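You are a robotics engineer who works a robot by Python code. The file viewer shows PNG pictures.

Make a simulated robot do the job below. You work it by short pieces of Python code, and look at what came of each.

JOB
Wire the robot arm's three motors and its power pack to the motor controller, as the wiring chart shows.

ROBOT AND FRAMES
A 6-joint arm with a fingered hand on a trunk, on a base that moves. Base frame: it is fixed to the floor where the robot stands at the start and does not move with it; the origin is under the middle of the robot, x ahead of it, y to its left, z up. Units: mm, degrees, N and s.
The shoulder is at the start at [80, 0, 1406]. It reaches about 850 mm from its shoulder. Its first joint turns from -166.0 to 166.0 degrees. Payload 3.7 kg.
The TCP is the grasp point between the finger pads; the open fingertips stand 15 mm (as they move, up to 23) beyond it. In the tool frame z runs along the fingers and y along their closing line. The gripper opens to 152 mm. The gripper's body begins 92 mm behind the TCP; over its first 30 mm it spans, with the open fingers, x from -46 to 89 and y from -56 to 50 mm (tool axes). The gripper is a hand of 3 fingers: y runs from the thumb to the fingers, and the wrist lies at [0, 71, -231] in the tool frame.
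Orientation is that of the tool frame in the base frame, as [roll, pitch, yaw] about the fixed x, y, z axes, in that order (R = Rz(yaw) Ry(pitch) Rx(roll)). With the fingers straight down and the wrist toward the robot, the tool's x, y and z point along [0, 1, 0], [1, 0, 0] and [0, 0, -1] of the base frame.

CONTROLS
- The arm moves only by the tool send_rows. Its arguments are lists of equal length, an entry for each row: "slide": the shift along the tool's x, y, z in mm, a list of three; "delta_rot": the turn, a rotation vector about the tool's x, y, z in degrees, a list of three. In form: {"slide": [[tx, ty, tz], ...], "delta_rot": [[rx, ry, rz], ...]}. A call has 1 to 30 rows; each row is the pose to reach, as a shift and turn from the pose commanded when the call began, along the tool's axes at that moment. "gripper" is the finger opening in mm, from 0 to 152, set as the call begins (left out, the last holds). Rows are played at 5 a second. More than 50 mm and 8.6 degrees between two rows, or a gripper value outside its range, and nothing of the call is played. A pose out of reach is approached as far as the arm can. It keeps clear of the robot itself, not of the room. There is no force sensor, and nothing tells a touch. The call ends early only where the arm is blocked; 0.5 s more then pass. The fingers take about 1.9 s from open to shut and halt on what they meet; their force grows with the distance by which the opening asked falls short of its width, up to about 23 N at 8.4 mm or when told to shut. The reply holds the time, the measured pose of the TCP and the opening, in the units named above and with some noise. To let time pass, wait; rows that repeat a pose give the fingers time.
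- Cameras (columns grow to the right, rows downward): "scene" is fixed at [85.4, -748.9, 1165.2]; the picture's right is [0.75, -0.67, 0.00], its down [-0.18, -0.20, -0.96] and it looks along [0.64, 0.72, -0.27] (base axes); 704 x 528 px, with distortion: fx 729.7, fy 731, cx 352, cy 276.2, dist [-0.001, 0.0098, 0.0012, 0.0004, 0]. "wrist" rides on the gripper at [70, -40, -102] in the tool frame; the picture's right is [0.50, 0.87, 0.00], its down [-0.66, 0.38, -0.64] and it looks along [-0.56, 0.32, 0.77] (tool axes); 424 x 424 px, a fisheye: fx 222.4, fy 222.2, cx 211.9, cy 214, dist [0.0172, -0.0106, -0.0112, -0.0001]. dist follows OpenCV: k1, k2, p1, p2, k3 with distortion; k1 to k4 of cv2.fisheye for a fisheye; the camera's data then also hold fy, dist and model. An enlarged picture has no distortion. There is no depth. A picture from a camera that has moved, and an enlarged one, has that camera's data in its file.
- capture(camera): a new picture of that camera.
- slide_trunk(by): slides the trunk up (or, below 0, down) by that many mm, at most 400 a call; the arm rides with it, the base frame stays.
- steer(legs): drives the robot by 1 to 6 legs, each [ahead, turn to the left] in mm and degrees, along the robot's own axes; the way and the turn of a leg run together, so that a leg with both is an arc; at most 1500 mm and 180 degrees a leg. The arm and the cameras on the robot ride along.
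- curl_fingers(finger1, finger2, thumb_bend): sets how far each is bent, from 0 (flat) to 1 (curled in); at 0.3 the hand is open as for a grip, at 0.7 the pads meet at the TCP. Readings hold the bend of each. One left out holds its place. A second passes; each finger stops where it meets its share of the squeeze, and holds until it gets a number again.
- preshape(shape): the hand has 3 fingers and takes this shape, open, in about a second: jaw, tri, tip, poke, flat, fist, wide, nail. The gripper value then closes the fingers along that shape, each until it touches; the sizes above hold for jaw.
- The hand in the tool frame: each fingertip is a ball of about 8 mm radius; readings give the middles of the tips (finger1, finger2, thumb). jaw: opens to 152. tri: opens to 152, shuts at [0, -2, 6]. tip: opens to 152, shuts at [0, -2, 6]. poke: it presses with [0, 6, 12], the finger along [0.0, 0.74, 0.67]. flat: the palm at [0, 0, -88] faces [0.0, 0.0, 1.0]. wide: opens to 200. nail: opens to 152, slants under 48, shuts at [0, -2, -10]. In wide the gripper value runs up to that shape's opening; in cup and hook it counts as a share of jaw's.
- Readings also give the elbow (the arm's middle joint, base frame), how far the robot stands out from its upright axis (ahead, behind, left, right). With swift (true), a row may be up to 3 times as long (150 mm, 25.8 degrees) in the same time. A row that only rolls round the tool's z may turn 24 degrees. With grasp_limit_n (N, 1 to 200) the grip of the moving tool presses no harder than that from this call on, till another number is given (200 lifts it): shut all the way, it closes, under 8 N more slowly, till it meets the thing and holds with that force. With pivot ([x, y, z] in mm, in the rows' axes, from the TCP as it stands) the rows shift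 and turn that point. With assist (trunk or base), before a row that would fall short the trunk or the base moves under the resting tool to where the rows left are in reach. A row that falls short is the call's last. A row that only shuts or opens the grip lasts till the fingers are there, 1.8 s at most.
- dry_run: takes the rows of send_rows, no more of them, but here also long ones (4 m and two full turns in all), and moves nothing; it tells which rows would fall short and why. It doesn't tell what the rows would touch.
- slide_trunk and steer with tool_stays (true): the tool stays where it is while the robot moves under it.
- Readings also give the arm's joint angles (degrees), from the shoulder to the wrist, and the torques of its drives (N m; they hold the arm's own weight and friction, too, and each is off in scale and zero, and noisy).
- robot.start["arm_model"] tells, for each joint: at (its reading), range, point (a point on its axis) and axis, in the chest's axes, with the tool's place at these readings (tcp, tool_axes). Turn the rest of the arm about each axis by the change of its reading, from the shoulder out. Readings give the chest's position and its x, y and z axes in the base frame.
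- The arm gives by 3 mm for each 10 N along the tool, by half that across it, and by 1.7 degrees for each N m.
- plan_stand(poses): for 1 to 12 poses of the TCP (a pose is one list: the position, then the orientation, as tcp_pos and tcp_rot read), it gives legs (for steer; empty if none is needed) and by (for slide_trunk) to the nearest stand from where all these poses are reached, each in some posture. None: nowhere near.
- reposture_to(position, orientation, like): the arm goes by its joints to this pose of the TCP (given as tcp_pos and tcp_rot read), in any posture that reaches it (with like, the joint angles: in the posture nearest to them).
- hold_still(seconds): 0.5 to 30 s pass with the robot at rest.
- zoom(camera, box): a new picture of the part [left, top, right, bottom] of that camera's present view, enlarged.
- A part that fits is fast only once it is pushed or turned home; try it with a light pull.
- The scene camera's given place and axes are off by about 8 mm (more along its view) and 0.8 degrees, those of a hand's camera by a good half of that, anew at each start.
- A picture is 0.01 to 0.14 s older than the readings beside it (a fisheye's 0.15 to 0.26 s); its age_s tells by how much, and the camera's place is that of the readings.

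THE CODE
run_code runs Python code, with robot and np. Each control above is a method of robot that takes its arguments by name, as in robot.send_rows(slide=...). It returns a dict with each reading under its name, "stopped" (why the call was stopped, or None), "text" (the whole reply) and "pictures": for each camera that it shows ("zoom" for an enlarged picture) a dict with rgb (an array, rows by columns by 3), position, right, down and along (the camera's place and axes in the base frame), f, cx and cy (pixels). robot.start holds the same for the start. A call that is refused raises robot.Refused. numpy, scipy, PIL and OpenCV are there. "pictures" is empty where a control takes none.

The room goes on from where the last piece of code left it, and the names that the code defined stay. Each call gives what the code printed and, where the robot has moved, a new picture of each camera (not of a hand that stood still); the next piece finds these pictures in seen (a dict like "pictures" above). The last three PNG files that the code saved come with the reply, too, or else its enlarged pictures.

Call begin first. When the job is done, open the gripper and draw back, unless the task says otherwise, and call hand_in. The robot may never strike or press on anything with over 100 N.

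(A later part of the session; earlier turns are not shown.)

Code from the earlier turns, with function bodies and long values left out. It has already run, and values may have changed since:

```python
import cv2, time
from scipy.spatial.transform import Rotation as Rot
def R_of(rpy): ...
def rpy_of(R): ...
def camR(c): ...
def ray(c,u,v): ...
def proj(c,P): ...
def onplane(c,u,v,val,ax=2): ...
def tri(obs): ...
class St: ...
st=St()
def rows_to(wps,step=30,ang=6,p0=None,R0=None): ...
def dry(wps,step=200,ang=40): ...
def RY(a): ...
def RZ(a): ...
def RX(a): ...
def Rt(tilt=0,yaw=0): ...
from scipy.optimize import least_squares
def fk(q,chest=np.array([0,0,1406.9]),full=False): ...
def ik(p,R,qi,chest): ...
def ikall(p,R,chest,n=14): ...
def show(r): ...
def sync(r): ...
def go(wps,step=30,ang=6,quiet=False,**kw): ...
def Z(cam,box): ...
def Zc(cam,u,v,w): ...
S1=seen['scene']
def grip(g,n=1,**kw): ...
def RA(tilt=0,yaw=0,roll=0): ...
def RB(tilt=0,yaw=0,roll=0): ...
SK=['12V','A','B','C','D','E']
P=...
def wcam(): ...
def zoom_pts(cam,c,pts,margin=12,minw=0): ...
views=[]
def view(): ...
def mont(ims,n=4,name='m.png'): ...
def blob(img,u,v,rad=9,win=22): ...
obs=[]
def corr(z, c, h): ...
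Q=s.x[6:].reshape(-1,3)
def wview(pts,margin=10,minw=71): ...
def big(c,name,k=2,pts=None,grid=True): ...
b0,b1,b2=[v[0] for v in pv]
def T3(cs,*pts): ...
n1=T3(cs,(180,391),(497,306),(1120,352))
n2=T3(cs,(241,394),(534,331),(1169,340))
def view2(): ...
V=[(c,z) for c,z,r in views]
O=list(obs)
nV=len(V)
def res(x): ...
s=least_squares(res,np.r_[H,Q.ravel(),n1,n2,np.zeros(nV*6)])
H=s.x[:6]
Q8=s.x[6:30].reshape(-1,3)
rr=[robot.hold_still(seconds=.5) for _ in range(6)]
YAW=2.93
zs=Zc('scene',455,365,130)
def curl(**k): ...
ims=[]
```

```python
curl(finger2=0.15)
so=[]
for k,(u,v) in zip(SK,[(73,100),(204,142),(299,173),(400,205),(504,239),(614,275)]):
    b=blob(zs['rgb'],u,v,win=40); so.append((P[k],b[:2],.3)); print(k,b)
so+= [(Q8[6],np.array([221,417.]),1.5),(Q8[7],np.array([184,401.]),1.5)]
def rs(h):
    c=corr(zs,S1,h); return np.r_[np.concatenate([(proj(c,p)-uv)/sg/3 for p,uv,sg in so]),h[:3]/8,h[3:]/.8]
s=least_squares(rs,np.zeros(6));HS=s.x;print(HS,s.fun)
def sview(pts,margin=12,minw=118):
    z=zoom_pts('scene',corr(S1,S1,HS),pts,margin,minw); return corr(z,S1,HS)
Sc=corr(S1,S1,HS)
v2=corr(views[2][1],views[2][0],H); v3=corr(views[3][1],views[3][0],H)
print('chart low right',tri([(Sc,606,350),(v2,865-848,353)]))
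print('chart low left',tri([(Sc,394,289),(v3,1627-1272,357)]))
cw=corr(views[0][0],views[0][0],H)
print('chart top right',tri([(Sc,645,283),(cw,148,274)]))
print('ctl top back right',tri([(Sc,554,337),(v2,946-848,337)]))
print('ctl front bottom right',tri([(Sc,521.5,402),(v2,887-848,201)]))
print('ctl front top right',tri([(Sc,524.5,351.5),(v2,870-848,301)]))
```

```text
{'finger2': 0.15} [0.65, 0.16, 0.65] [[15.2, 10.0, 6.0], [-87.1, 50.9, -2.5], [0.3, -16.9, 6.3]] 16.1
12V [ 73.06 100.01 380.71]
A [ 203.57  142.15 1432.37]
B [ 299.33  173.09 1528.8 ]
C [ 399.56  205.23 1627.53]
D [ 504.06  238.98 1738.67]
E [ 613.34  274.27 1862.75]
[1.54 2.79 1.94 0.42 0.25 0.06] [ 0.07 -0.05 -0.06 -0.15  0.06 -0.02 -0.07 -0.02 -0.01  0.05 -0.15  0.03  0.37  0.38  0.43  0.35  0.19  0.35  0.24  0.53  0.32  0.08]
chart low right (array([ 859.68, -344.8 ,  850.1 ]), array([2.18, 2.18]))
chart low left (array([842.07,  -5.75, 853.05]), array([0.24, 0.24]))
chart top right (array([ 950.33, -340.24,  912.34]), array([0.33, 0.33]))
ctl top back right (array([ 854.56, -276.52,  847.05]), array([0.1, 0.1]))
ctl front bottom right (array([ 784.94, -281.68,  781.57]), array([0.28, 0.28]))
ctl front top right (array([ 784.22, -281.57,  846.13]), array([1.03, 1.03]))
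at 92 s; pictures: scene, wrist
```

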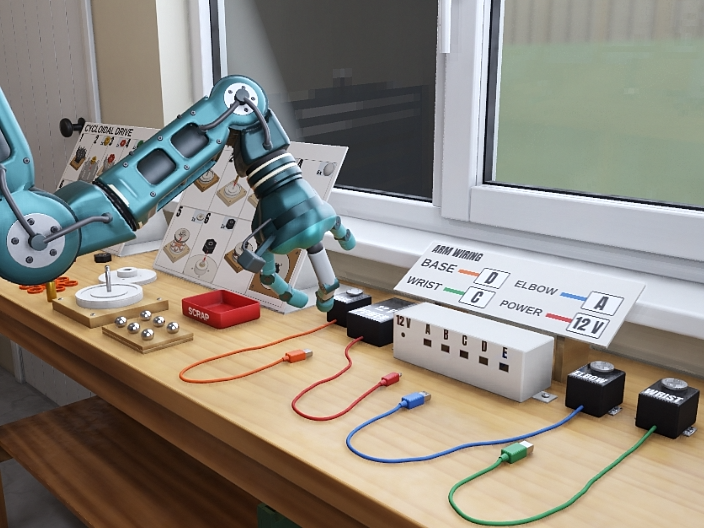

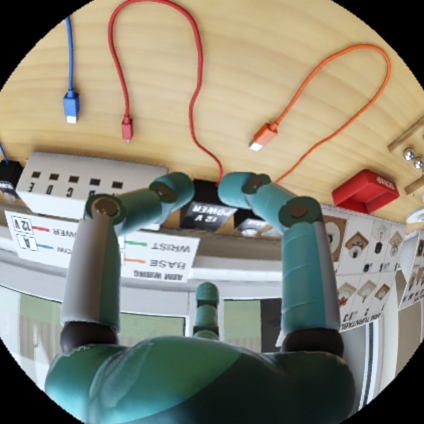

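```python
from scipy.ndimage import map_coordinates, gaussian_filter
def projN(c,Ps):
    q=(np.asarray(Ps,float)-c['position'])@camR(c); return np.stack([c['cx']+c['f']*q[:,0]/q[:,2],c['cy']+c['f']*q[:,1]/q[:,2]],1)
DM=np.array([24,14.5,11,11,11.6,8.5])  # L,W,H, nose l,w,h
def boxes(d): return [(np.array([-d[0],-d[1]/2,-d[2]/2]),np.array([0,d[1]/2,d[2]/2])),(np.array([0,-d[4]/2,-d[5]/2]),np.array([d[3],d[4]/2,d[5]/2]))]
def hit(o,p,lo,hi):
    d=o-p; 
    with np.errstate(divide='ignore',invalid='ignore'):
        t1=(lo-p)/d;t2=(hi-p)/d
    a=np.nanmax(np.minimum(t1,t2));b=np.nanmin(np.maximum(t1,t2)); return b>max(a,0)+1e-4
def samples(c,p,R,d,nb=2,tips=None):
    o=R.T@(c['position']-p);out=[];B=boxes(d)
    for bi,(lo,hi) in enumerate(B[:nb]):
        for ax in range(3):
            a,b=[k for k in range(3) if k!=ax]
            for sa in(0,1):
                for sb in(0,1):
                    va=(o[a]>hi[a]) if sa else (o[a]<lo[a]); vb=(o[b]>hi[b]) if sb else (o[b]<lo[b])
                    if not(va or vb): continue
                    if bi==0 and va and vb: continue
                    if bi==1 and a==0 and sa==0: continue
                    n=max(3,int((hi[ax]-lo[ax])/1.2))
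                    for t in np.linspace(.15,.85,n):
                        f=np.zeros(3);f[ax]=t;f[a]=sa;f[b]=sb;q=lo+f*(hi-lo)
                        if hit(o,q,*B[1-bi]) and nb==2: continue
                        if bi==0 and f[0]==0 and ax!=0 and hit(o,q,np.array([-d[0]-10,-4.2,-4.2]),np.array([-d[0]-.2,4.2,4.2])): continue
                        if bi==0 and f[0]==0 and ax!=0 and hit(2*q-o,q,np.array([-d[0]-10,-4.2,-4.2]),np.array([-d[0]-.2,4.2,4.2])): continue
                        if tips is not None:
                            w=p+R@q;dv=c['position']-w;dv/=np.linalg.norm(dv)
                            if any(np.linalg.norm(np.cross(T-w,dv))<11 for T in tips): continue
                        out.append((bi,ax,f))
    return out
def spts(S,p,R,d):
    B=boxes(d);return np.array([p+R@(B[bi][0]+f*(B[bi][1]-B[bi][0])) for bi,ax,f in S])
def fitplug(cams,p,R,d=None,dims=False,nb=2,tips=None,srch=(2.0,1.2,.7,.5),free=None,pri=(5,10)):
    d=(DM if d is None else d).copy();p=np.array(p,float);p_0=p.copy();R_0=R.copy();x=np.zeros(12)
    G=[gaussian_filter(c['rgb'].astype(float),(1,1,0)) for c in cams];d0=d.copy()
    def un(x): return p_0+x[:3],R_0@Rot.from_rotvec(np.radians(x[3:6])).as_matrix(),d0+x[6:]*dims
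    for w in srch:
        p,R,d=un(x);M=[]
        for c,g in zip(cams,G):
            S=samples(c,p,R,d,nb,tips)
            if not S: continue
            X=spts(S,p,R,d);U=projN(c,X);T=projN(c,X+np.array([R[:,s[1]] for s in S]))-U;T/=np.linalg.norm(T,axis=1)[:,None];N=np.stack([-T[:,1],T[:,0]],1)
            sc=c['f']/np.linalg.norm(p-c['position']);ts=np.arange(-w*sc-1,w*sc+1,.25)
            XY=U[:,None]+N[:,None]*ts[None,:,None]
            pr=np.stack([map_coordinates(g[...,k],[XY[...,1],XY[...,0]],order=1,mode='nearest') for k in range(3)],2)
            gr=np.linalg.norm(pr[:,4:]-pr[:,:-4],axis=2);k=(gr*np.exp(-.5*(ts[2:-2]/(w*sc*1.2))**2)).argmax(1);mg=gr.max(1)
            ok=(mg>6)&(k>0)&(k<gr.shape[1]-1)
            if ok.sum(): M.append((c,[s for s,o in zip(S,ok) if o],(U+N*ts[2:-2][k][:,None])[ok],N[ok],sc))
        def f(x):
            p,R,d=un(x);return np.r_[np.concatenate([((projN(c,spts(S,p,R,d))-E)*N).sum(1)/sc/.15 for c,S,E,N,sc in M]),x[:3]/pri[0],x[3:6]/pri[1],x[6:]/1.5]
        s=least_squares(f,x,loss='soft_l1');x=s.x
    p,R,d=un(x);e=s.fun[:-12]*.15
    print('fit p',p,'rpy',rpy_of(R),('dims',d) if dims else '','n',len(e),'med',np.median(np.abs(e)).round(2))
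    return p,R,d
def draw(c,p,R,d=None,k=2,nb=2,extra=None,crop=None):
    d=DM if d is None else d
    im=cv2.resize(c['rgb'],None,fx=k,fy=k,interpolation=cv2.INTER_CUBIC)
    pts=list(spts(samples(c,p,R,d,nb),p,R,d))
    for u in (projN(c,pts)+.5)*k-.5: cv2.circle(im,(int(u[0]*8),int(u[1]*8)),8,(255,255,0),-1,cv2.LINE_AA,3)
    if extra is not None:
        for u in (projN(c,extra)+.5)*k-.5: cv2.circle(im,(int(u[0]*8),int(u[1]*8)),10,(255,0,255),-1,cv2.LINE_AA,3)
    if crop:
        u=((projN(c,[p-5*R[:,0]])[0]+.5)*k).astype(int);im=np.pad(im,((crop,crop),(crop,crop),(0,0)));im=im[u[1]+crop//2:u[1]+crop//2+crop,u[0]+crop//2:u[0]+crop//2+crop]
    return im
cb=[corr(*b['raw'],H) for b in (b0,b1,b2)]; sb=corr(zs,S1,HS)
pb,Rb,db=fitplug(cb+[sb],[696.7,-197.6,785.2],RZ(-3),dims=True)
mont([draw(c,pb,Rb,db,crop=640) for c in cb+[sb]],2)
```

```text
fit p [ 696.45 -198.35  785.48] rpy [ 2.12  1.45 -2.27] ('dims', array([25.29, 14.6 , 10.1 , 11.23, 11.07,  8.15])) n 370 med 0.15
at 92 s; pictures: m.png
```

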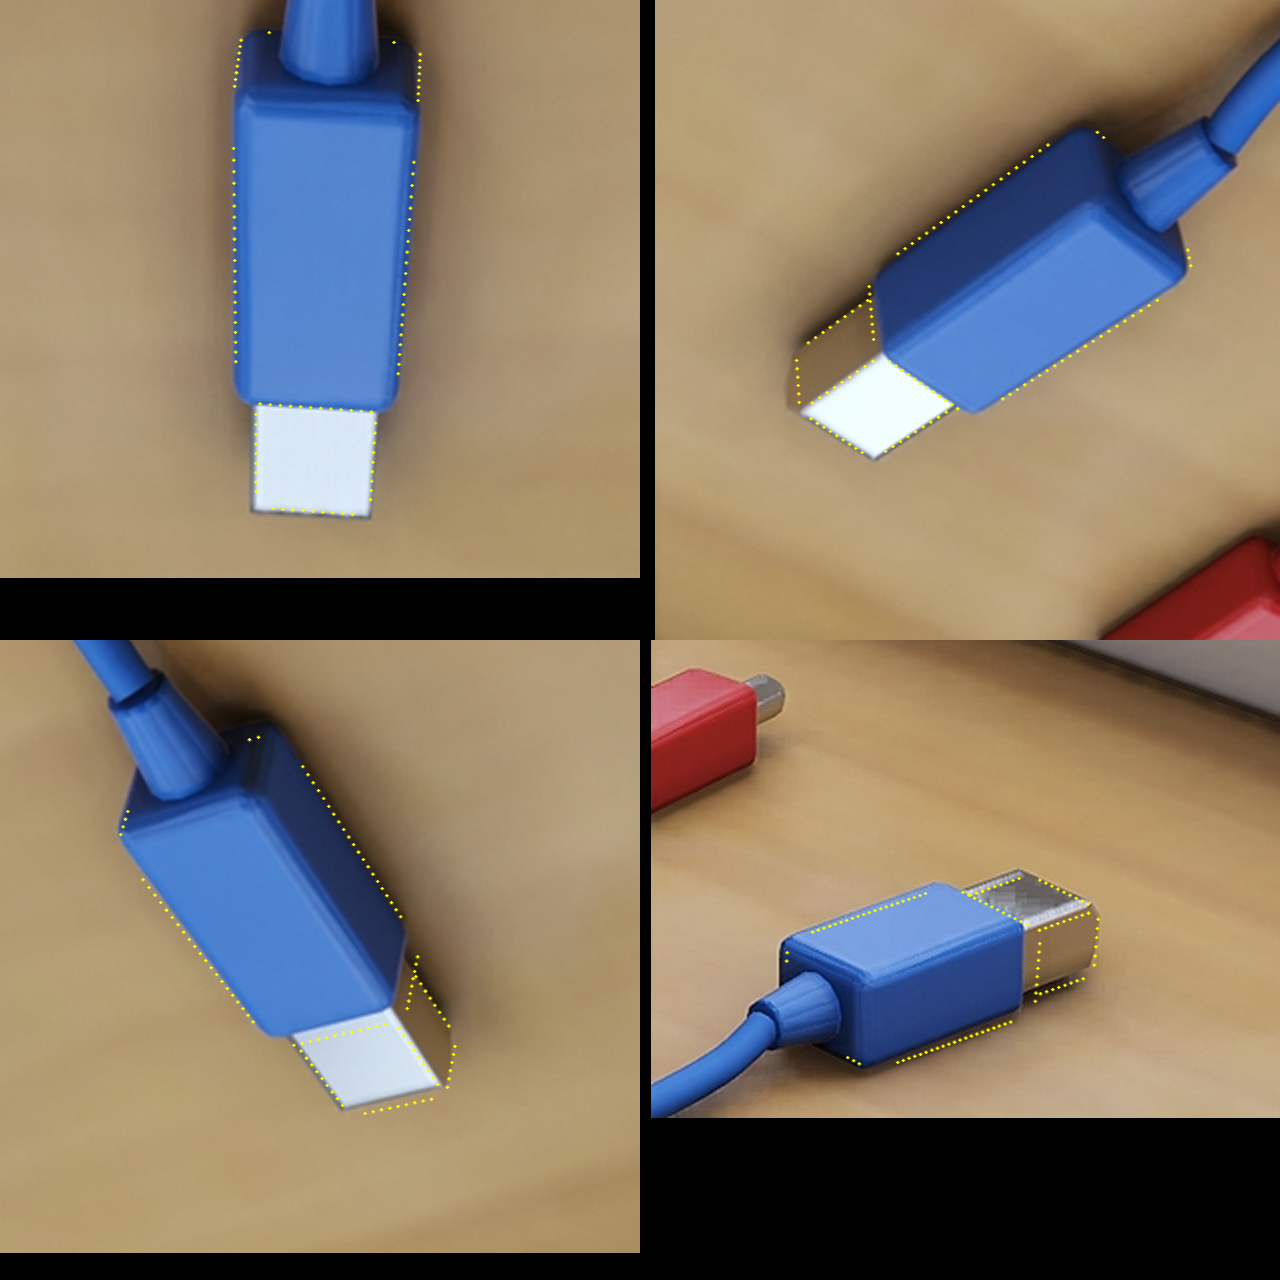

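```python
DM=np.array([25.3,15.0,10.6,11.6,11.6,8.5]); ZT=780.0
def meas():
    r=st.last if 'tcp_pos' in st.last else robot.hold_still(seconds=.5); st.last=r
    return np.array(r['tcp_pos']),R_of(r['tcp_rot'])
def tipsW():
    p,R=meas(); return p+np.array(st.last['fingertips'])@R.T
def wcam(): return robot.capture(camera='wrist')['pictures']['wrist']
def settle(t=.6):
    st.last=robot.hold_still(seconds=t); return meas()
def fine(p,R,n=3,tol=.35,step=10):
    for i in range(n):
        pm,Rm=settle(.5); e=np.array(p)-pm; er=Rot.from_matrix(R@Rm.T)
        if np.abs(e).max()<tol and np.degrees(er.magnitude())<.3: break
        go((st.p+e,er.as_matrix()@st.R),step=step,quiet=True)
    pm,Rm=settle(.5); print('fine err',pm-p,np.degrees(Rot.from_matrix(Rm@R.T).as_rotvec()))
def pinch_tool(W): r=(W/2+8)/.866; return np.array([.433*r,-.25*r,6.])
def grasp_pose(pp,yaw,s,zc,tilt=20,W=15):
    R=RB(tilt,yaw); c=pp+RZ(yaw)@np.array([-s,0,0]); c[2]=zc; return c-R@pinch_tool(W),R
curl(finger2=0.0,finger1=.58,thumb_bend=.58)
pg,Rg=grasp_pose(pb,-2.3,19,788.8)
print(pg)
go([([660,-190,880],Rg),(pg+[0,0,30],Rg)]); fine(pg+[0,0,30],Rg)
print(tipsW())
cw=wview([pb-[8,0,0]],minw=130); cs_=sview([pb+[-10,0,15]])
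p1,R1,_=fitplug([cw],pb,RZ(-2.3),pri=(2,3))
mont([draw(cw,p1,R1,extra=tipsW()),draw(cs_,pb,Rb,extra=tipsW(),k=1)],2)
```

```text
{'finger2': 0.0, 'finger1': 0.58, 'thumb_bend': 0.58} [0.57, 0.06, 0.57] [[28.5, 15.7, 6.1], [-96.6, 56.0, -10.9], [-0.9, -33.4, 6.3]] 41.4
[ 683.82 -197.84  797.5 ]
t 95.2 tcp [685.2, -198.9, 827.7] [169.5, 17.0, 146.1] gap 41.7 q [18.0, 25.7, 0.0, 73.4, -33.0, -91.4, -72.7] stopped None
  err [ 1.38 -1.06  0.2 ] [0.28 0.09 0.02]
fine err [-0.62 -2.36  1.3 ] [-0.05 -0.05  0.06]
[[ 670.58 -171.85  817.27]
 [ 784.28 -203.91  877.33]
 [ 669.27 -229.06  817.45]]
fit p [ 697.96 -198.76  783.91] rpy [ 0.08  1.72 -2.59]  n 99 med 0.06
at 99 s; pictures: scene, wrist, m.png
```

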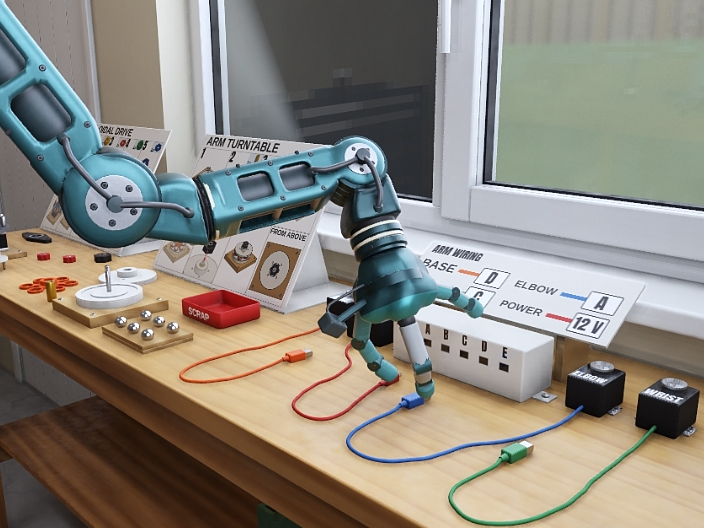

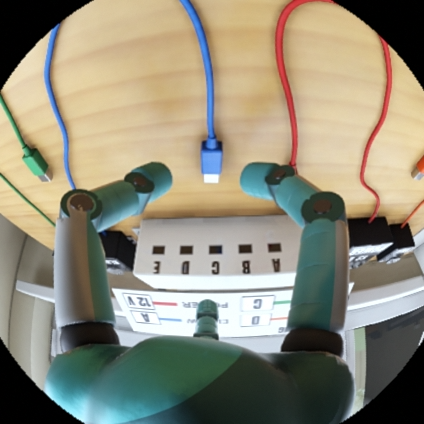

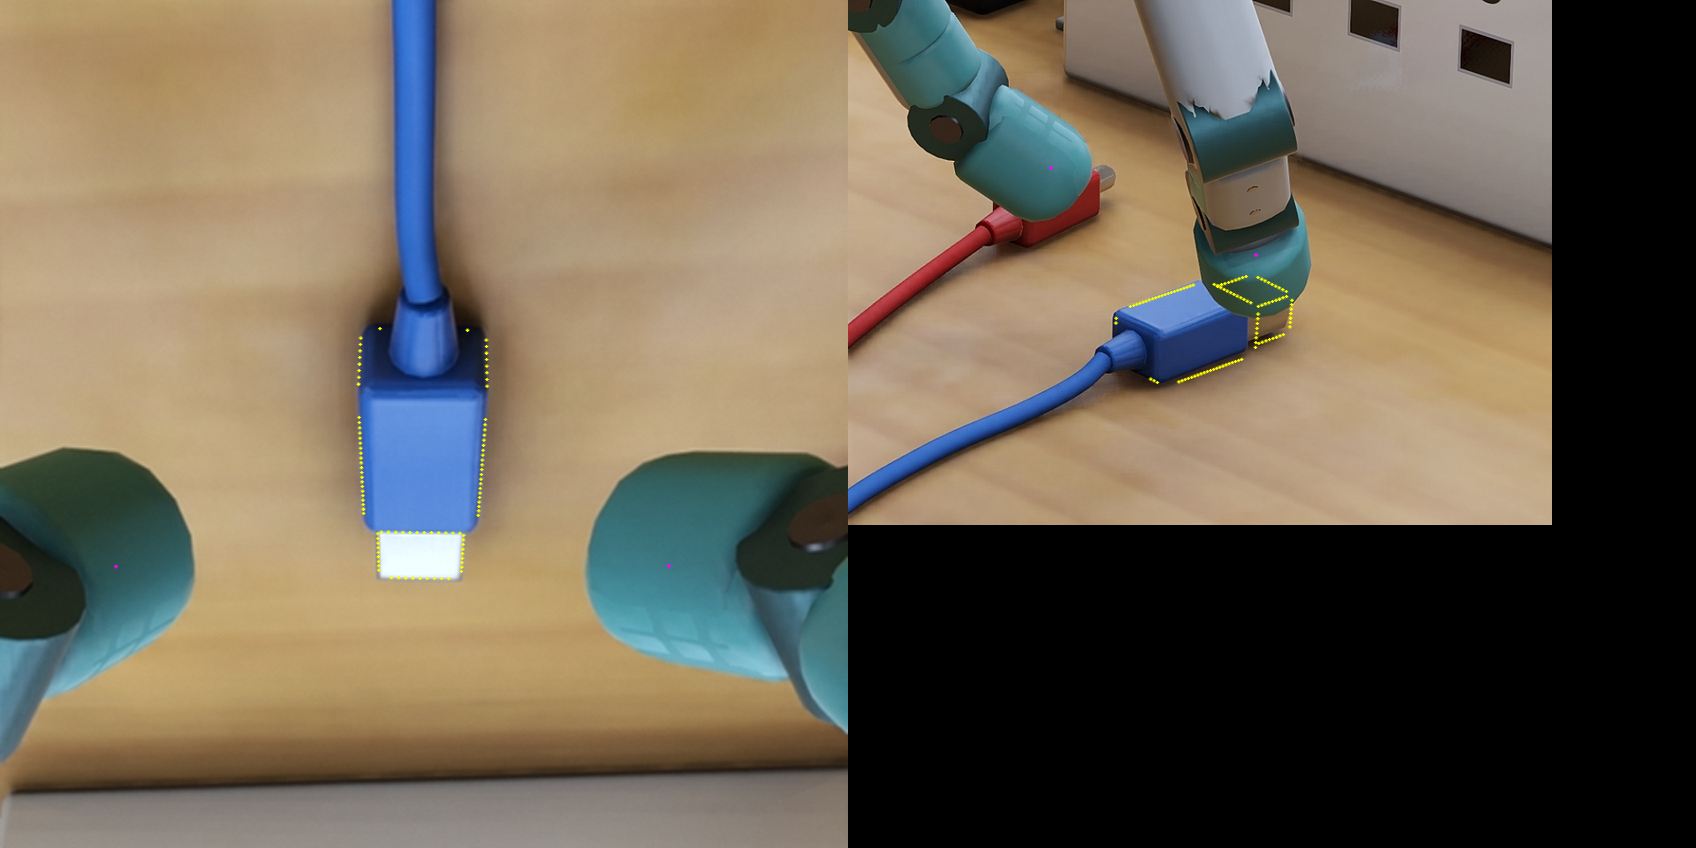

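```python
base=st.p.copy(); print('cmd-target',base-(pg+[0,0,30]))
def tr(d):
    go((base+d,None),quiet=True); a=np.array(st.last['tcp_pos']); pm,Rm=settle(.5); pm2,_=settle(.5)
    print(np.array(d),'->',a-base,pm-base,pm2-base,st.last['joint angles'],st.last['chest position'])
for y in (0.5,1,1.5,2,3,4,3,2,1,0,-1,-2): tr([0,y,0])
for z in (1,2,3,2,1,0,-1): tr([0,-2,z])
```

```text
cmd-target [-1.94 -0.52  0.6 ]
[0.  0.5 0. ] -> [ 1.42 -0.03  0.6 ] [ 1.52 -0.13  0.7 ] [ 1.52 -0.13  0.7 ] [17.9, 25.2, 0.0, 74.4, -33.3, -91.7, -72.7] [140.2, -1.1, 1341.8]
[0 1 0] -> [ 1.52 -0.13  0.7 ] [ 1.42 -0.13  0.7 ] [ 1.52 -0.13  0.7 ] [17.9, 25.2, 0.0, 74.4, -33.3, -91.7, -72.7] [140.2, -1.1, 1341.8]
[0.  1.5 0. ] -> [1.42 0.47 1.  ] [1.32 0.47 0.9 ] [1.32 0.47 0.9 ] [17.7, 25.1, 0.0, 74.5, -33.4, -91.8, -72.6] [140.2, -1.1, 1341.8]
[0 2 0] -> [1.32 0.47 0.9 ] [1.32 0.47 0.9 ] [1.32 0.47 0.9 ] [17.7, 25.1, 0.0, 74.5, -33.4, -91.8, -72.6] [140.2, -1.1, 1341.8]
[0 3 0] -> [1.12 1.77 0.3 ] [1.12 1.87 0.2 ] [1.12 1.77 0.2 ] [17.6, 25.0, 0.0, 74.8, -33.4, -91.9, -72.6] [140.2, -1.1, 1341.8]
[0 4 0] -> [ 0.82  2.17 -0.8 ] [ 1.02  2.37 -0.7 ] [ 1.02  2.27 -0.7 ] [17.5, 25.1, 0.0, 74.5, -33.4, -91.9, -72.4] [140.2, -1.1, 1341.8]
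[0 3 0] -> [-0.58  1.67 -0.3 ] [-0.58  1.67 -0.3 ] [-0.58  1.77 -0.3 ] [17.6, 25.0, 0.0, 74.6, -33.4, -91.9, -72.6] [140.2, -1.1, 1341.8]
[0 2 0] -> [-0.58  1.67 -0.3 ] [-0.58  1.67 -0.3 ] [-0.58  1.67 -0.3 ] [17.6, 25.0, 0.0, 74.6, -33.4, -91.9, -72.6] [140.2, -1.1, 1341.8]
[0 1 0] -> [-0.48 -0.63  0.6 ] [-0.48 -0.53  0.7 ] [-0.48 -0.53  0.6 ] [17.8, 25.1, 0.0, 74.4, -33.3, -91.7, -72.7] [140.2, -1.1, 1341.8]
[0 0 0] -> [ 1.42 -1.43 -0.4 ] [ 1.32 -1.33 -0.4 ] [ 1.32 -1.23 -0.4 ] [17.9, 25.2, 0.0, 74.2, -33.3, -91.5, -72.7] [140.2, -1.1, 1341.8]
[ 0 -1  0] -> [ 1.32 -1.23 -0.4 ] [ 1.32 -1.33 -0.4 ] [ 1.32 -1.23 -0.4 ] [17.9, 25.2, 0.0, 74.2, -33.3, -91.5, -72.7] [140.2, -1.1, 1341.8]
[ 0 -2  0] -> [ 0.72 -2.83  0.1 ] [ 0.82 -2.73  0.2 ] [ 0.82 -2.73  0.2 ] [18.1, 25.3, 0.0, 74.1, -33.3, -91.3, -72.8] [140.2, -1.1, 1341.8]
[ 0 -2  1] -> [ 1.82 -3.03  1.2 ] [ 1.92 -3.13  1.3 ] [ 1.92 -3.13  1.2 ] [18.1, 25.3, 0.0, 74.3, -33.3, -91.6, -73.0] [140.2, -1.1, 1341.8]
[ 0 -2  2] -> [ 1.22 -2.83  1.9 ] [ 1.32 -2.83  2.  ] [ 1.32 -2.83  2.  ] [18.1, 25.3, 0.0, 74.5, -33.3, -91.7, -73.1] [140.2, -1.1, 1341.8]
[ 0 -2  3] -> [ 0.72 -3.03  2.3 ] [ 0.82 -3.13  2.4 ] [ 0.82 -3.13  2.4 ] [18.1, 25.4, 0.0, 74.7, -33.3, -91.9, -73.2] [140.2, -1.1, 1341.8]
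[ 0 -2  2] -> [ 1.62 -2.73  1.7 ] [ 1.72 -2.73  1.8 ] [ 1.72 -2.73  1.8 ] [18.1, 25.4, 0.0, 74.4, -33.3, -91.7, -73.1] [140.2, -1.1, 1341.8]
[ 0 -2  1] -> [ 0.42 -2.63  1.1 ] [ 0.42 -2.73  1.2 ] [ 0.42 -2.73  1.2 ] [18.1, 25.4, 0.0, 74.2, -33.3, -91.5, -73.0] [140.2, -1.1, 1341.8]
[ 0 -2  0] -> [ 0.82 -3.43 -1.1 ] [ 0.92 -3.43 -1.1 ] [ 0.82 -3.43 -1.1 ] [18.1, 25.4, 0.0, 73.9, -33.3, -91.3, -72.8] [140.2, -1.1, 1341.8]
[ 0 -2 -1] -> [ 0.82 -3.43 -1.1 ] [ 0.82 -3.43 -1.1 ] [ 0.82 -3.43 -1.1 ] [18.1, 25.4, 0.0, 73.9, -33.3, -91.3, -72.8] [140.2, -1.1, 1341.8]
at 126 s; pictures: scene, wrist
```

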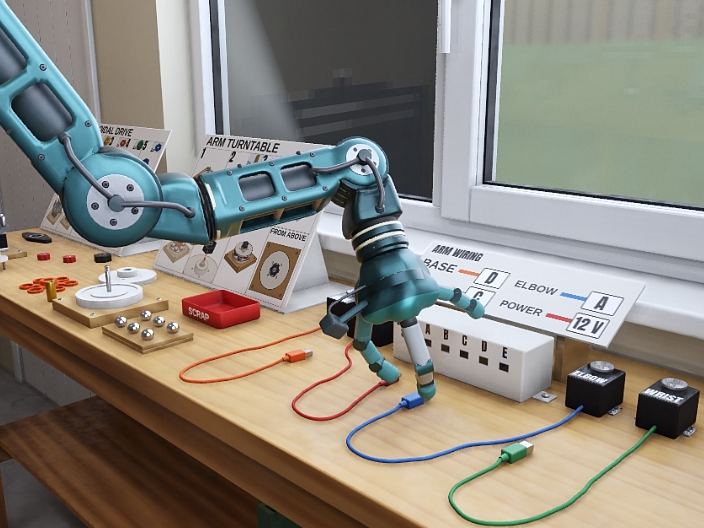

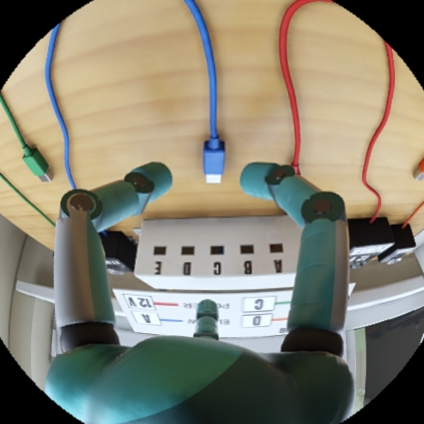

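```python
pg=pg+[0,0.3,0]
go((pg+[0,0,10],Rg),step=8)
for dz in (5,3,1.5,0,-1.5):
    go((pg+[0,0,dz],Rg),quiet=True); pm,_=settle(); print(dz,pm-st.p,tipsW()[[0,2]].ravel(),st.last['fingertips'],st.last['joint torques'])
cw=wview([pb-[8,0,0]],minw=130); cs_=sview([pb+[-10,0,15]])
mont([draw(cw,p1,R1,extra=tipsW()),draw(cs_,pb,Rb,extra=tipsW(),k=1)],2)
```

```text
t 127.1 tcp [685.6, -198.7, 807.2] [169.7, 17.3, 146.2] gap 41.7 q [17.7, 25.7, 0.0, 69.2, -33.4, -87.7, -70.0] stopped None
  err [ 1.78 -1.16 -0.3 ] [-0.05 -0.05  0.06]
5 [-0.02 -1.36 -0.6 ] [ 671.2  -170.5   790.48  669.85 -227.71  790.43] [[28.5, 15.7, 6.1], [-100.0, 57.3, -14.3], [-0.9, -33.4, 6.3]] [0.18, 12.17, 0.59, 5.12, -0.57, -0.02, -0.12]
3 [ 0.58 -1.56  3.7 ] [ 671.82 -170.72  792.7   670.43 -226.71  792.67] [[28.5, 15.7, 6.1], [-100.9, 59.1, -15.4], [-0.2, -32.4, 6.4]] [0.13, 11.71, 0.38, 3.92, -0.35, -0.14, -0.13]
1.5 [ 2.88 -1.46  3.9 ] [ 675.09 -170.8   792.03  671.91 -226.79  791.37] [[27.5, 16.1, 5.7], [-98.7, 57.4, -10.9], [0.4, -33.0, 5.9]] [0.55, 9.15, 0.25, 3.12, -0.63, -0.53, -0.33]
0 [ 2.68 -2.16  5.2 ] [ 674.74 -170.32  790.25  671.17 -229.66  790.61] [[28.7, 16.8, 7.1], [-99.2, 57.3, -12.4], [-0.1, -35.2, 6.3]] [0.81, 8.05, 0.27, 2.33, -0.18, -0.65, -0.42]
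-1.5 [ 2.28 -0.96  6.5 ] [ 674.79 -170.71  791.08  673.09 -223.99  791.24] [[27.2, 15.8, 6.4], [-100.7, 57.9, -12.9], [0.1, -30.1, 6.3]] [0.17, 7.48, 0.34, 1.71, -0.06, -0.6, -0.43]
at 134 s; pictures: scene, wrist, m.png
```

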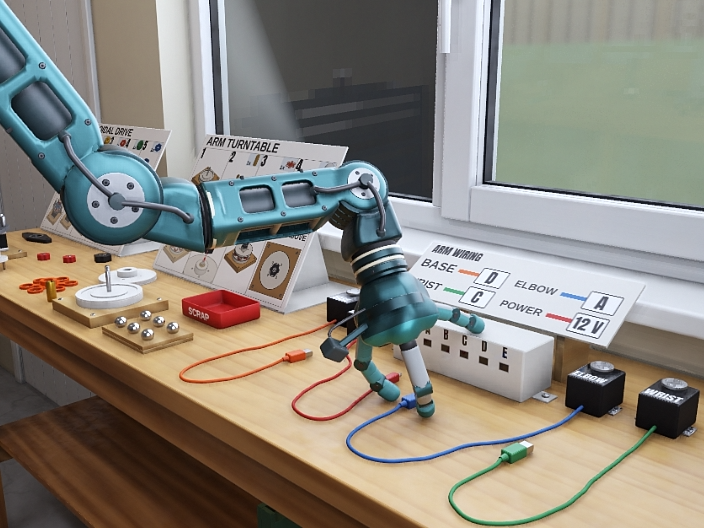

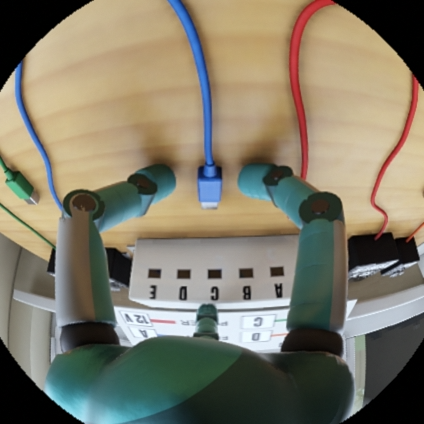

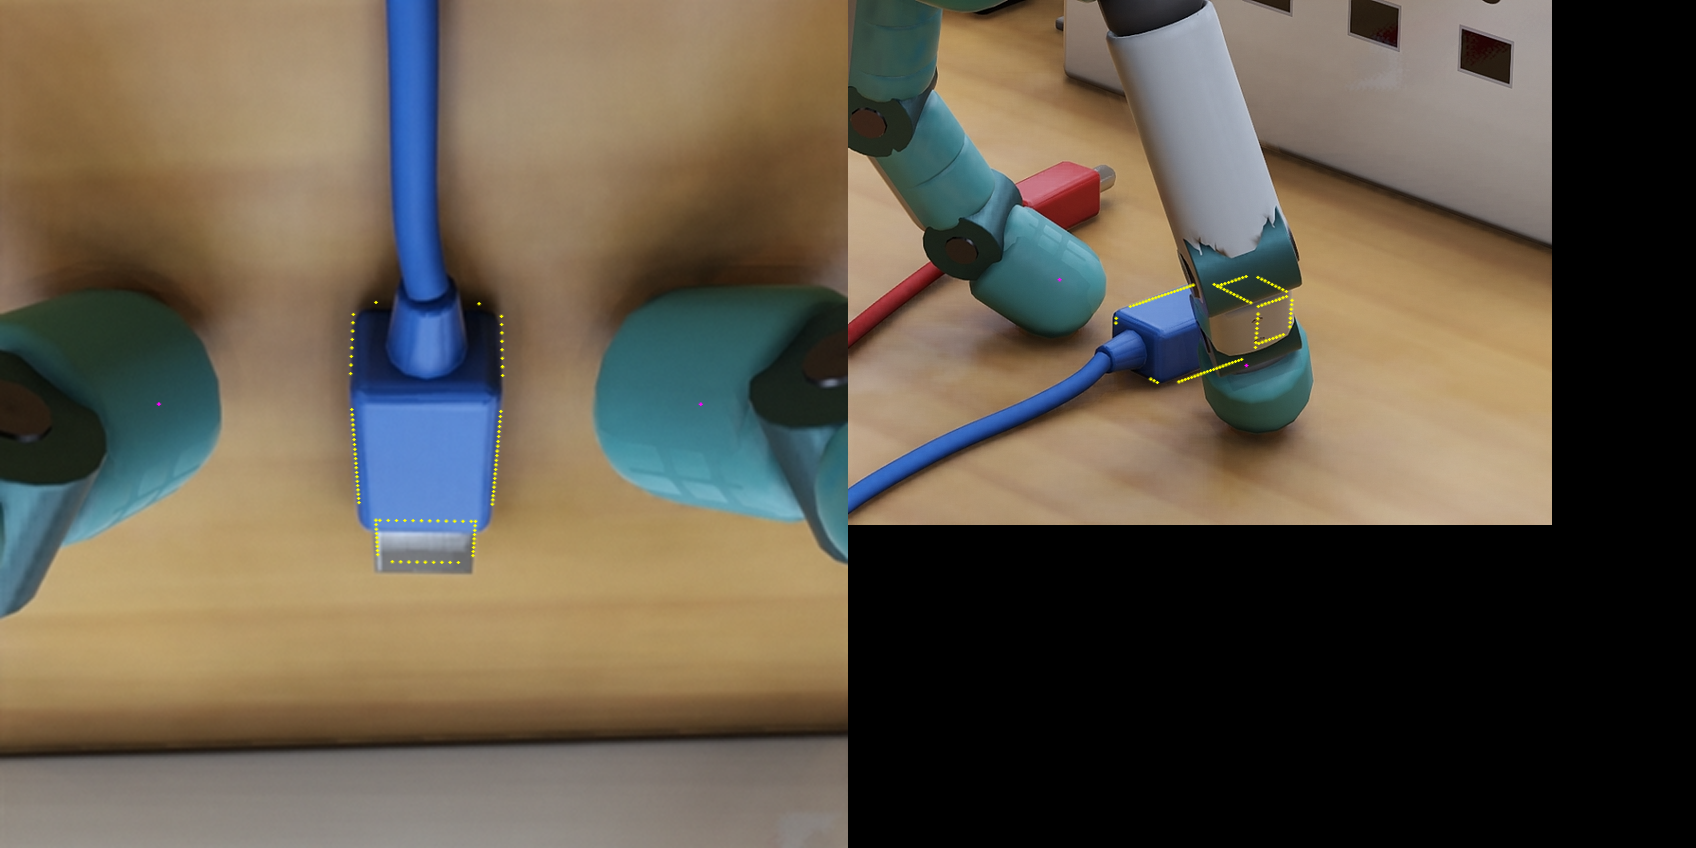

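```python
go((pg+[-0.5,0.5,6],Rg),quiet=True); pm,_=settle(); print(pm-pg,tipsW(),st.last['joint torques'])
curl(finger1=.62,thumb_bend=.62); settle(); print(tipsW())
curl(finger1=.74,thumb_bend=.74); settle(1); print(st.last['text']); print(tipsW())
cw=wview([pb-[8,0,0]],minw=110); cs_=sview([pb+[-10,0,15]])
mont([draw(cw,p1,R1,extra=tipsW()),draw(cs_,pb,Rb,extra=tipsW(),k=1)],2)
```

```text
[-1.12 -0.06  7.  ] [[ 669.74 -167.61  792.4 ]
 [ 787.92 -202.02  859.18]
 [ 667.82 -226.16  792.69]] [0.3, 12.61, 0.31, 4.86, -0.57, 0.16, 0.0]
{'finger1': 0.62, 'thumb_bend': 0.62} [0.62, 0.0, 0.61] [[21.3, 11.9, 6.0], [-100.5, 57.0, -13.3], [-0.7, -24.1, 6.2]] 26.4
[[ 673.92 -176.47  794.63]
 [ 786.81 -202.17  856.08]
 [ 673.33 -218.66  794.76]]
{'finger1': 0.74, 'thumb_bend': 0.74} [0.66, 0.0, 0.7] [[13.8, 8.4, 7.2], [-100.1, 57.5, -13.1], [0.3, -6.2, 6.3]] 5.2
time_s: 138.6
tcp_pos: [684.6, -199.2, 808.4]
tcp_rot: [169.5, 17.3, 146.0]
finger_gap: 5.2
shape: fingers
bend: [0.65, 0.0, 0.7]
fingertips: [[13.8, 8.4, 7.2], [-100.1, 57.5, -13.1], [0.3, -6.2, 6.3]]
joint angles: [17.9, 25.6, 0.0, 69.1, -33.1, -87.6, -70.0]
joint torques: [-0.28, 10.44, 0.41, 4.03, -0.24, -0.04, -0.16]
elbow: [392.2, -52.9, 1048.6]
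trunk travel left (down, up): [-701.0, 139.0]
robot x, y, heading: [142.8, -1.0, -0.2]
stands out: [660.0, 268.0, 304.0, 304.0]
chest position: [139.1, -0.4, 1341.6]
chest axes: [[1.0, 0.0, 0.0007], [0.0, 1.0, -0.0001], [-0.0007, 0.0001, 1.0]]
[[ 680.4  -184.82  799.  ]
 [ 788.35 -203.87  860.47]
 [ 683.4  -204.36  801.32]]
at 139 s; pictures: scene, wrist, m.png
```

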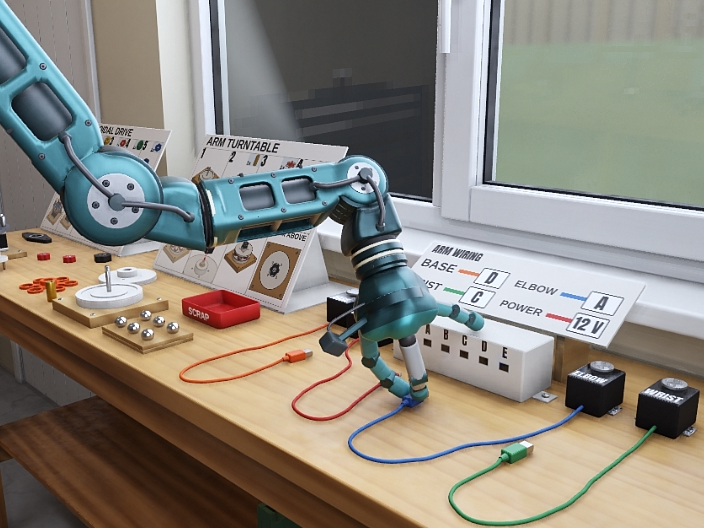

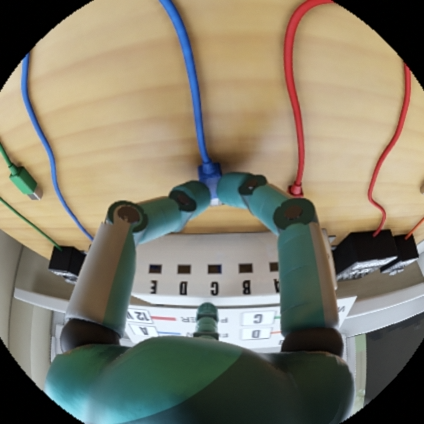

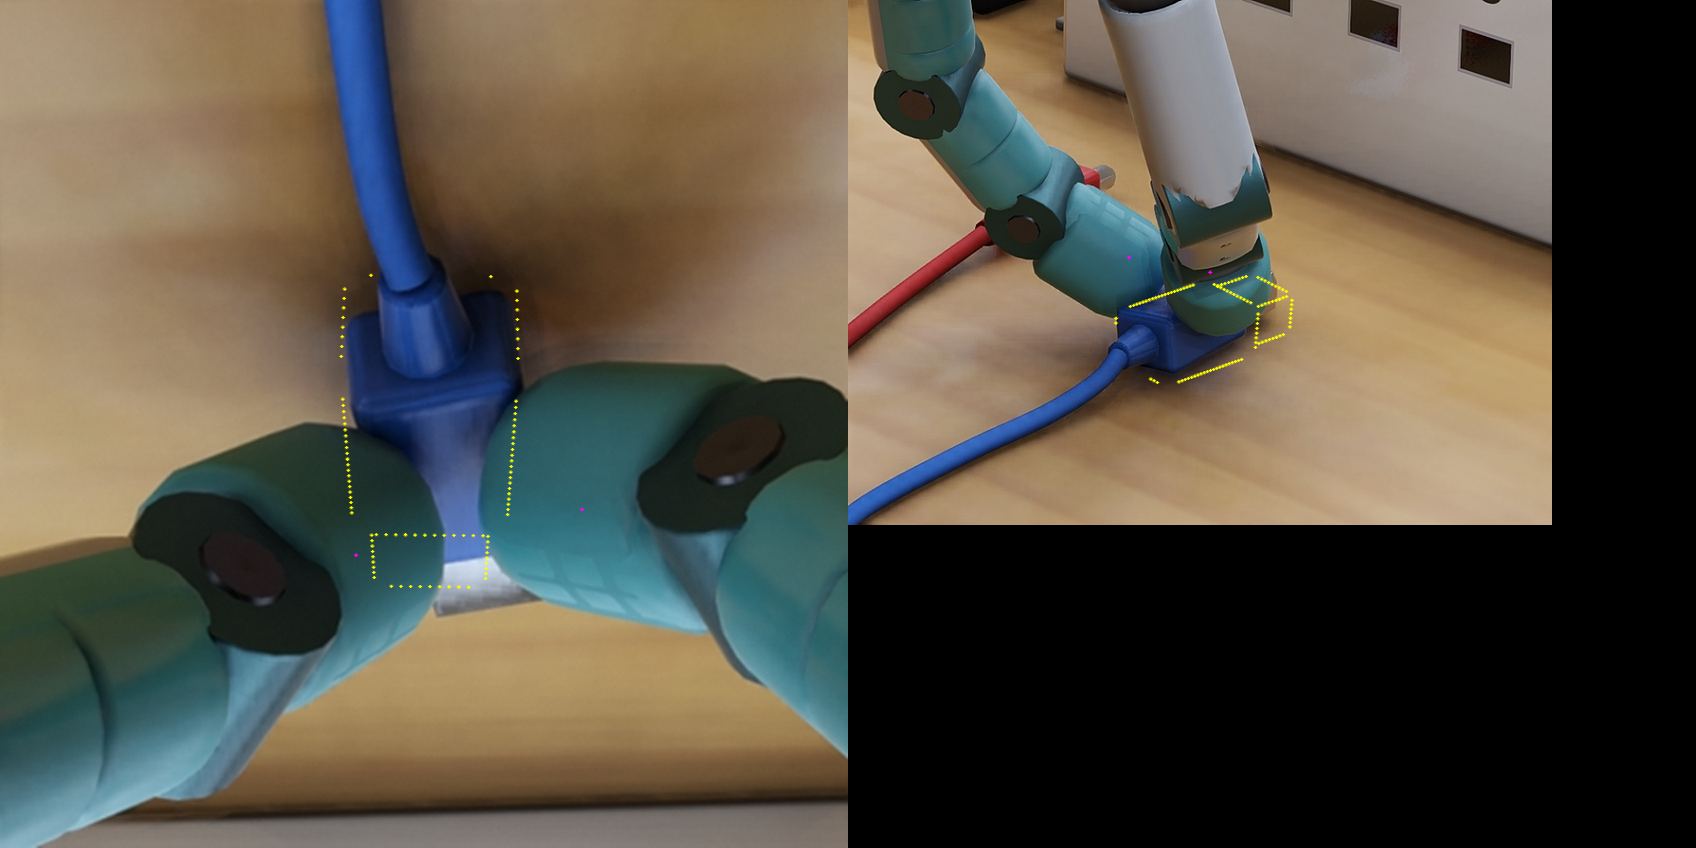

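```python
go((st.p+[0,0,4],None),quiet=True)
curl(finger1=.6,thumb_bend=.6)
go((pg+[0,0,28],Rg)); settle()
cw=wview([pb-[8,0,0]],minw=80); cs_=sview([pb+[-10,0,10]])
p1,R1,_=fitplug([cw],pb+[0,1,0],RZ(2),pri=(2,5),srch=(3,2,1.2,.7,.5))
mont([draw(cw,p1,R1,extra=tipsW()),draw(cs_,p1,R1,extra=tipsW(),k=1)],2)
```

```text
{'finger1': 0.6, 'thumb_bend': 0.6} [0.6, 0.0, 0.6] [[24.0, 14.2, 6.6], [-100.1, 57.5, -13.1], [0.3, -27.0, 5.8]] 31.9
t 141.2 tcp [683.7, -198.9, 824.3] [169.7, 17.1, 146.2] gap 31.6 q [17.9, 25.6, 0.0, 73.2, -33.1, -91.1, -72.3] stopped None
  err [-0.12 -1.36 -1.2 ] [0.06 0.11 0.06]
fit p [ 707.79 -193.17  778.04] rpy [-3.79  0.84  6.25]  n 97 med 0.08
at 142 s; pictures: scene, wrist, m.png
```

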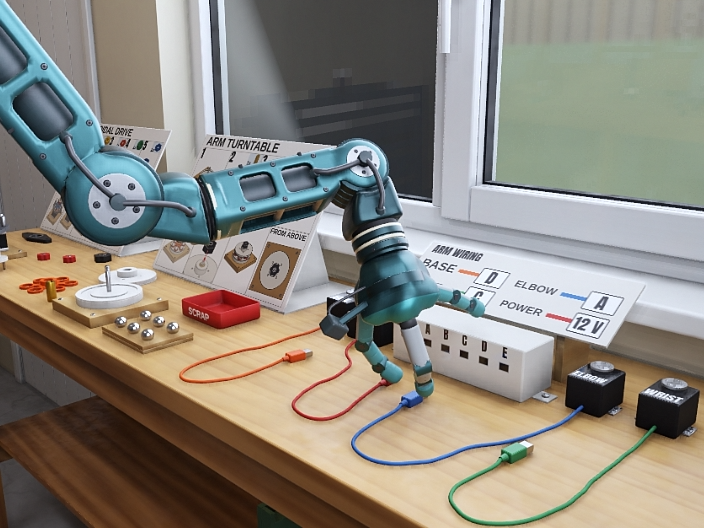

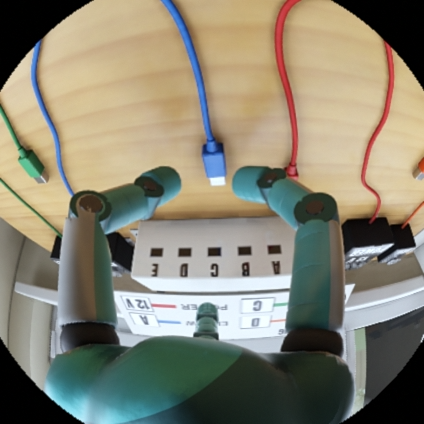

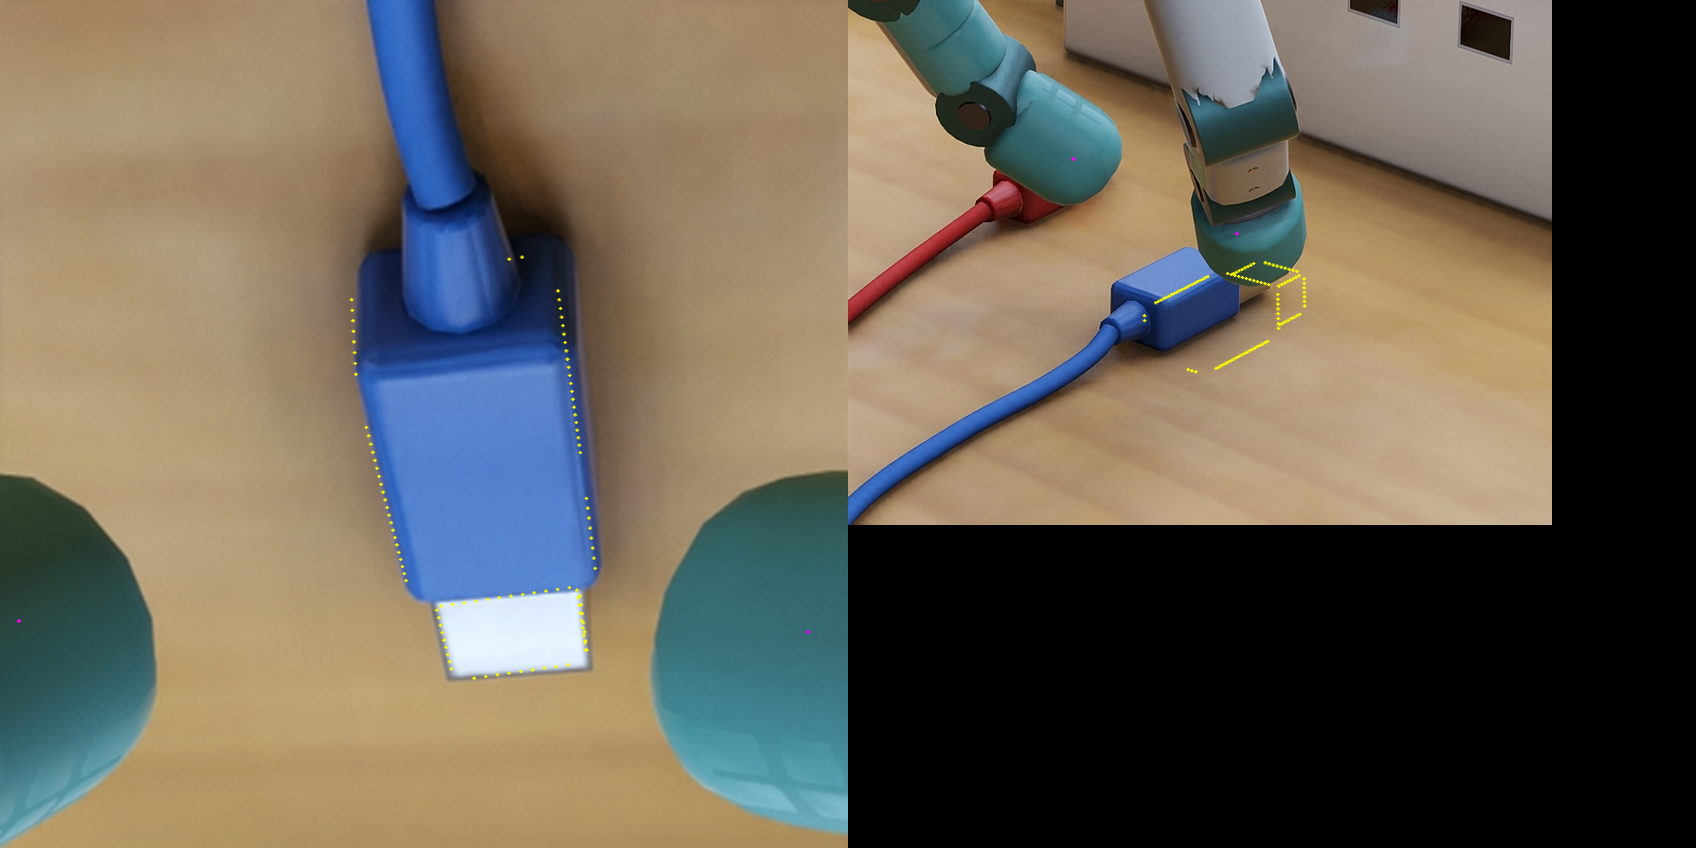

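```python
def fitplug(cams,p,R,d=None,dims=False,nb=2,tips=None,srch=(2.0,1.2,.7,.5),pri=(5,5,5,10,10,10),shift=0,quiet=False):
    d=(DM if d is None else d).copy();p_0=np.array(p,float);R_0=R.copy();nc=len(cams);x=np.zeros(12+2*nc)
    G=[gaussian_filter(c['rgb'].astype(float),(1,1,0)) for c in cams];d0=d.copy();pri=np.array(pri,float)
    def un(x): return p_0+x[:3],R_0@Rot.from_rotvec(np.radians(x[3:6])).as_matrix(),d0+x[6:12]*dims
    for w in srch:
        p,R,d=un(x);M=[]
        for ci,(c,g) in enumerate(zip(cams,G)):
            S=samples(c,p,R,d,nb,tips)
            if not S: continue
            sc=c['f']/np.linalg.norm(p-c['position'])
            X=spts(S,p,R,d);U=projN(c,X);T=projN(c,X+np.array([R[:,s[1]] for s in S]))-U;T/=np.linalg.norm(T,axis=1)[:,None];N=np.stack([-T[:,1],T[:,0]],1)
            U=U+x[12+2*ci:14+2*ci]*sc*shift
            ts=np.arange(-w*sc-1,w*sc+1,.25)
            XY=U[:,None]+N[:,None]*ts[None,:,None]
            pr=np.stack([map_coordinates(g[...,k],[XY[...,1],XY[...,0]],order=1,mode='nearest') for k in range(3)],2)
            df=pr[:,4:]-pr[:,:-4];ch=df-df.mean(2,keepdims=True)*np.array([.75 if s[0]==0 else 0 for s in S])[:,None,None]
            gr=np.linalg.norm(ch,axis=2);k=(gr*np.exp(-.5*(ts[2:-2]/(w*sc*1.2))**2)).argmax(1);mg=gr.max(1)
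            ok=(mg>4)&(k>0)&(k<gr.shape[1]-1)
            if ok.sum(): M.append((ci,c,[s for s,o in zip(S,ok) if o],(U+N*ts[2:-2][k][:,None])[ok],N[ok],sc))
        def f(x):
            p,R,d=un(x);return np.concatenate([((projN(c,spts(S,p,R,d))+x[12+2*ci:14+2*ci]*sc*shift-E)*N).sum(1)/sc/.15 for ci,c,S,E,N,sc in M])
        def ff(x):
            e=f(x);e=np.sign(e)*np.sqrt(2*(np.sqrt(1+e*e)-1));return np.r_[e*.4,x[:6]/pri,x[6:12]/1.5,x[12:]]
        s=least_squares(ff,x);x=s.x
    p,R,d=un(x);e=f(x)*.15
    if not quiet: print('fit p',p,'rpy',rpy_of(R),('dims',d) if dims else '','n',len(e),'med',np.median(np.abs(e)).round(2),x[12:]*shift if shift else '')
    return p,R,d
FLAT=(8,8,.02,.02,.02,15)
pb,Rb,db=fitplug(cb+[sb],[696.5,-198.3,785.6],RZ(-2.3),dims=True,pri=FLAT,shift=.7)
pb,Rb,db=fitplug(cb+[sb],pb,Rb,d=db,dims=True,pri=FLAT,shift=.7)
p1,R1,_=fitplug([cw],[699,-194.5,785.6],RZ(7),d=db,pri=FLAT)
mont([draw(c,pb,Rb,db,crop=600) for c in cb+[sb]]+[draw(cw,p1,R1,db,crop=600),draw(cs_,p1,R1,db,crop=600)],3)
```

```text
fit p [ 695.94 -198.45  785.6 ] rpy [ 0.    0.   -2.86] ('dims', array([24.94, 14.52, 10.09, 11.34, 11.46,  7.31])) n 408 med 0.11 [-0.15  0.64 -0.22  0.28 -0.45 -0.77 -0.6  -0.76]
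fit p [ 695.92 -198.45  785.6 ] rpy [ 0.    0.01 -2.86] ('dims', array([24.92, 14.5 , 10.1 , 11.36, 11.46,  7.28])) n 409 med 0.1 [-0.15  0.66 -0.24  0.29 -0.45 -0.76 -0.6  -0.76]
fit p [ 698.78 -192.92  785.6 ] rpy [-0.    0.    5.06]  n 103 med 0.07
at 142 s; pictures: m.png
```

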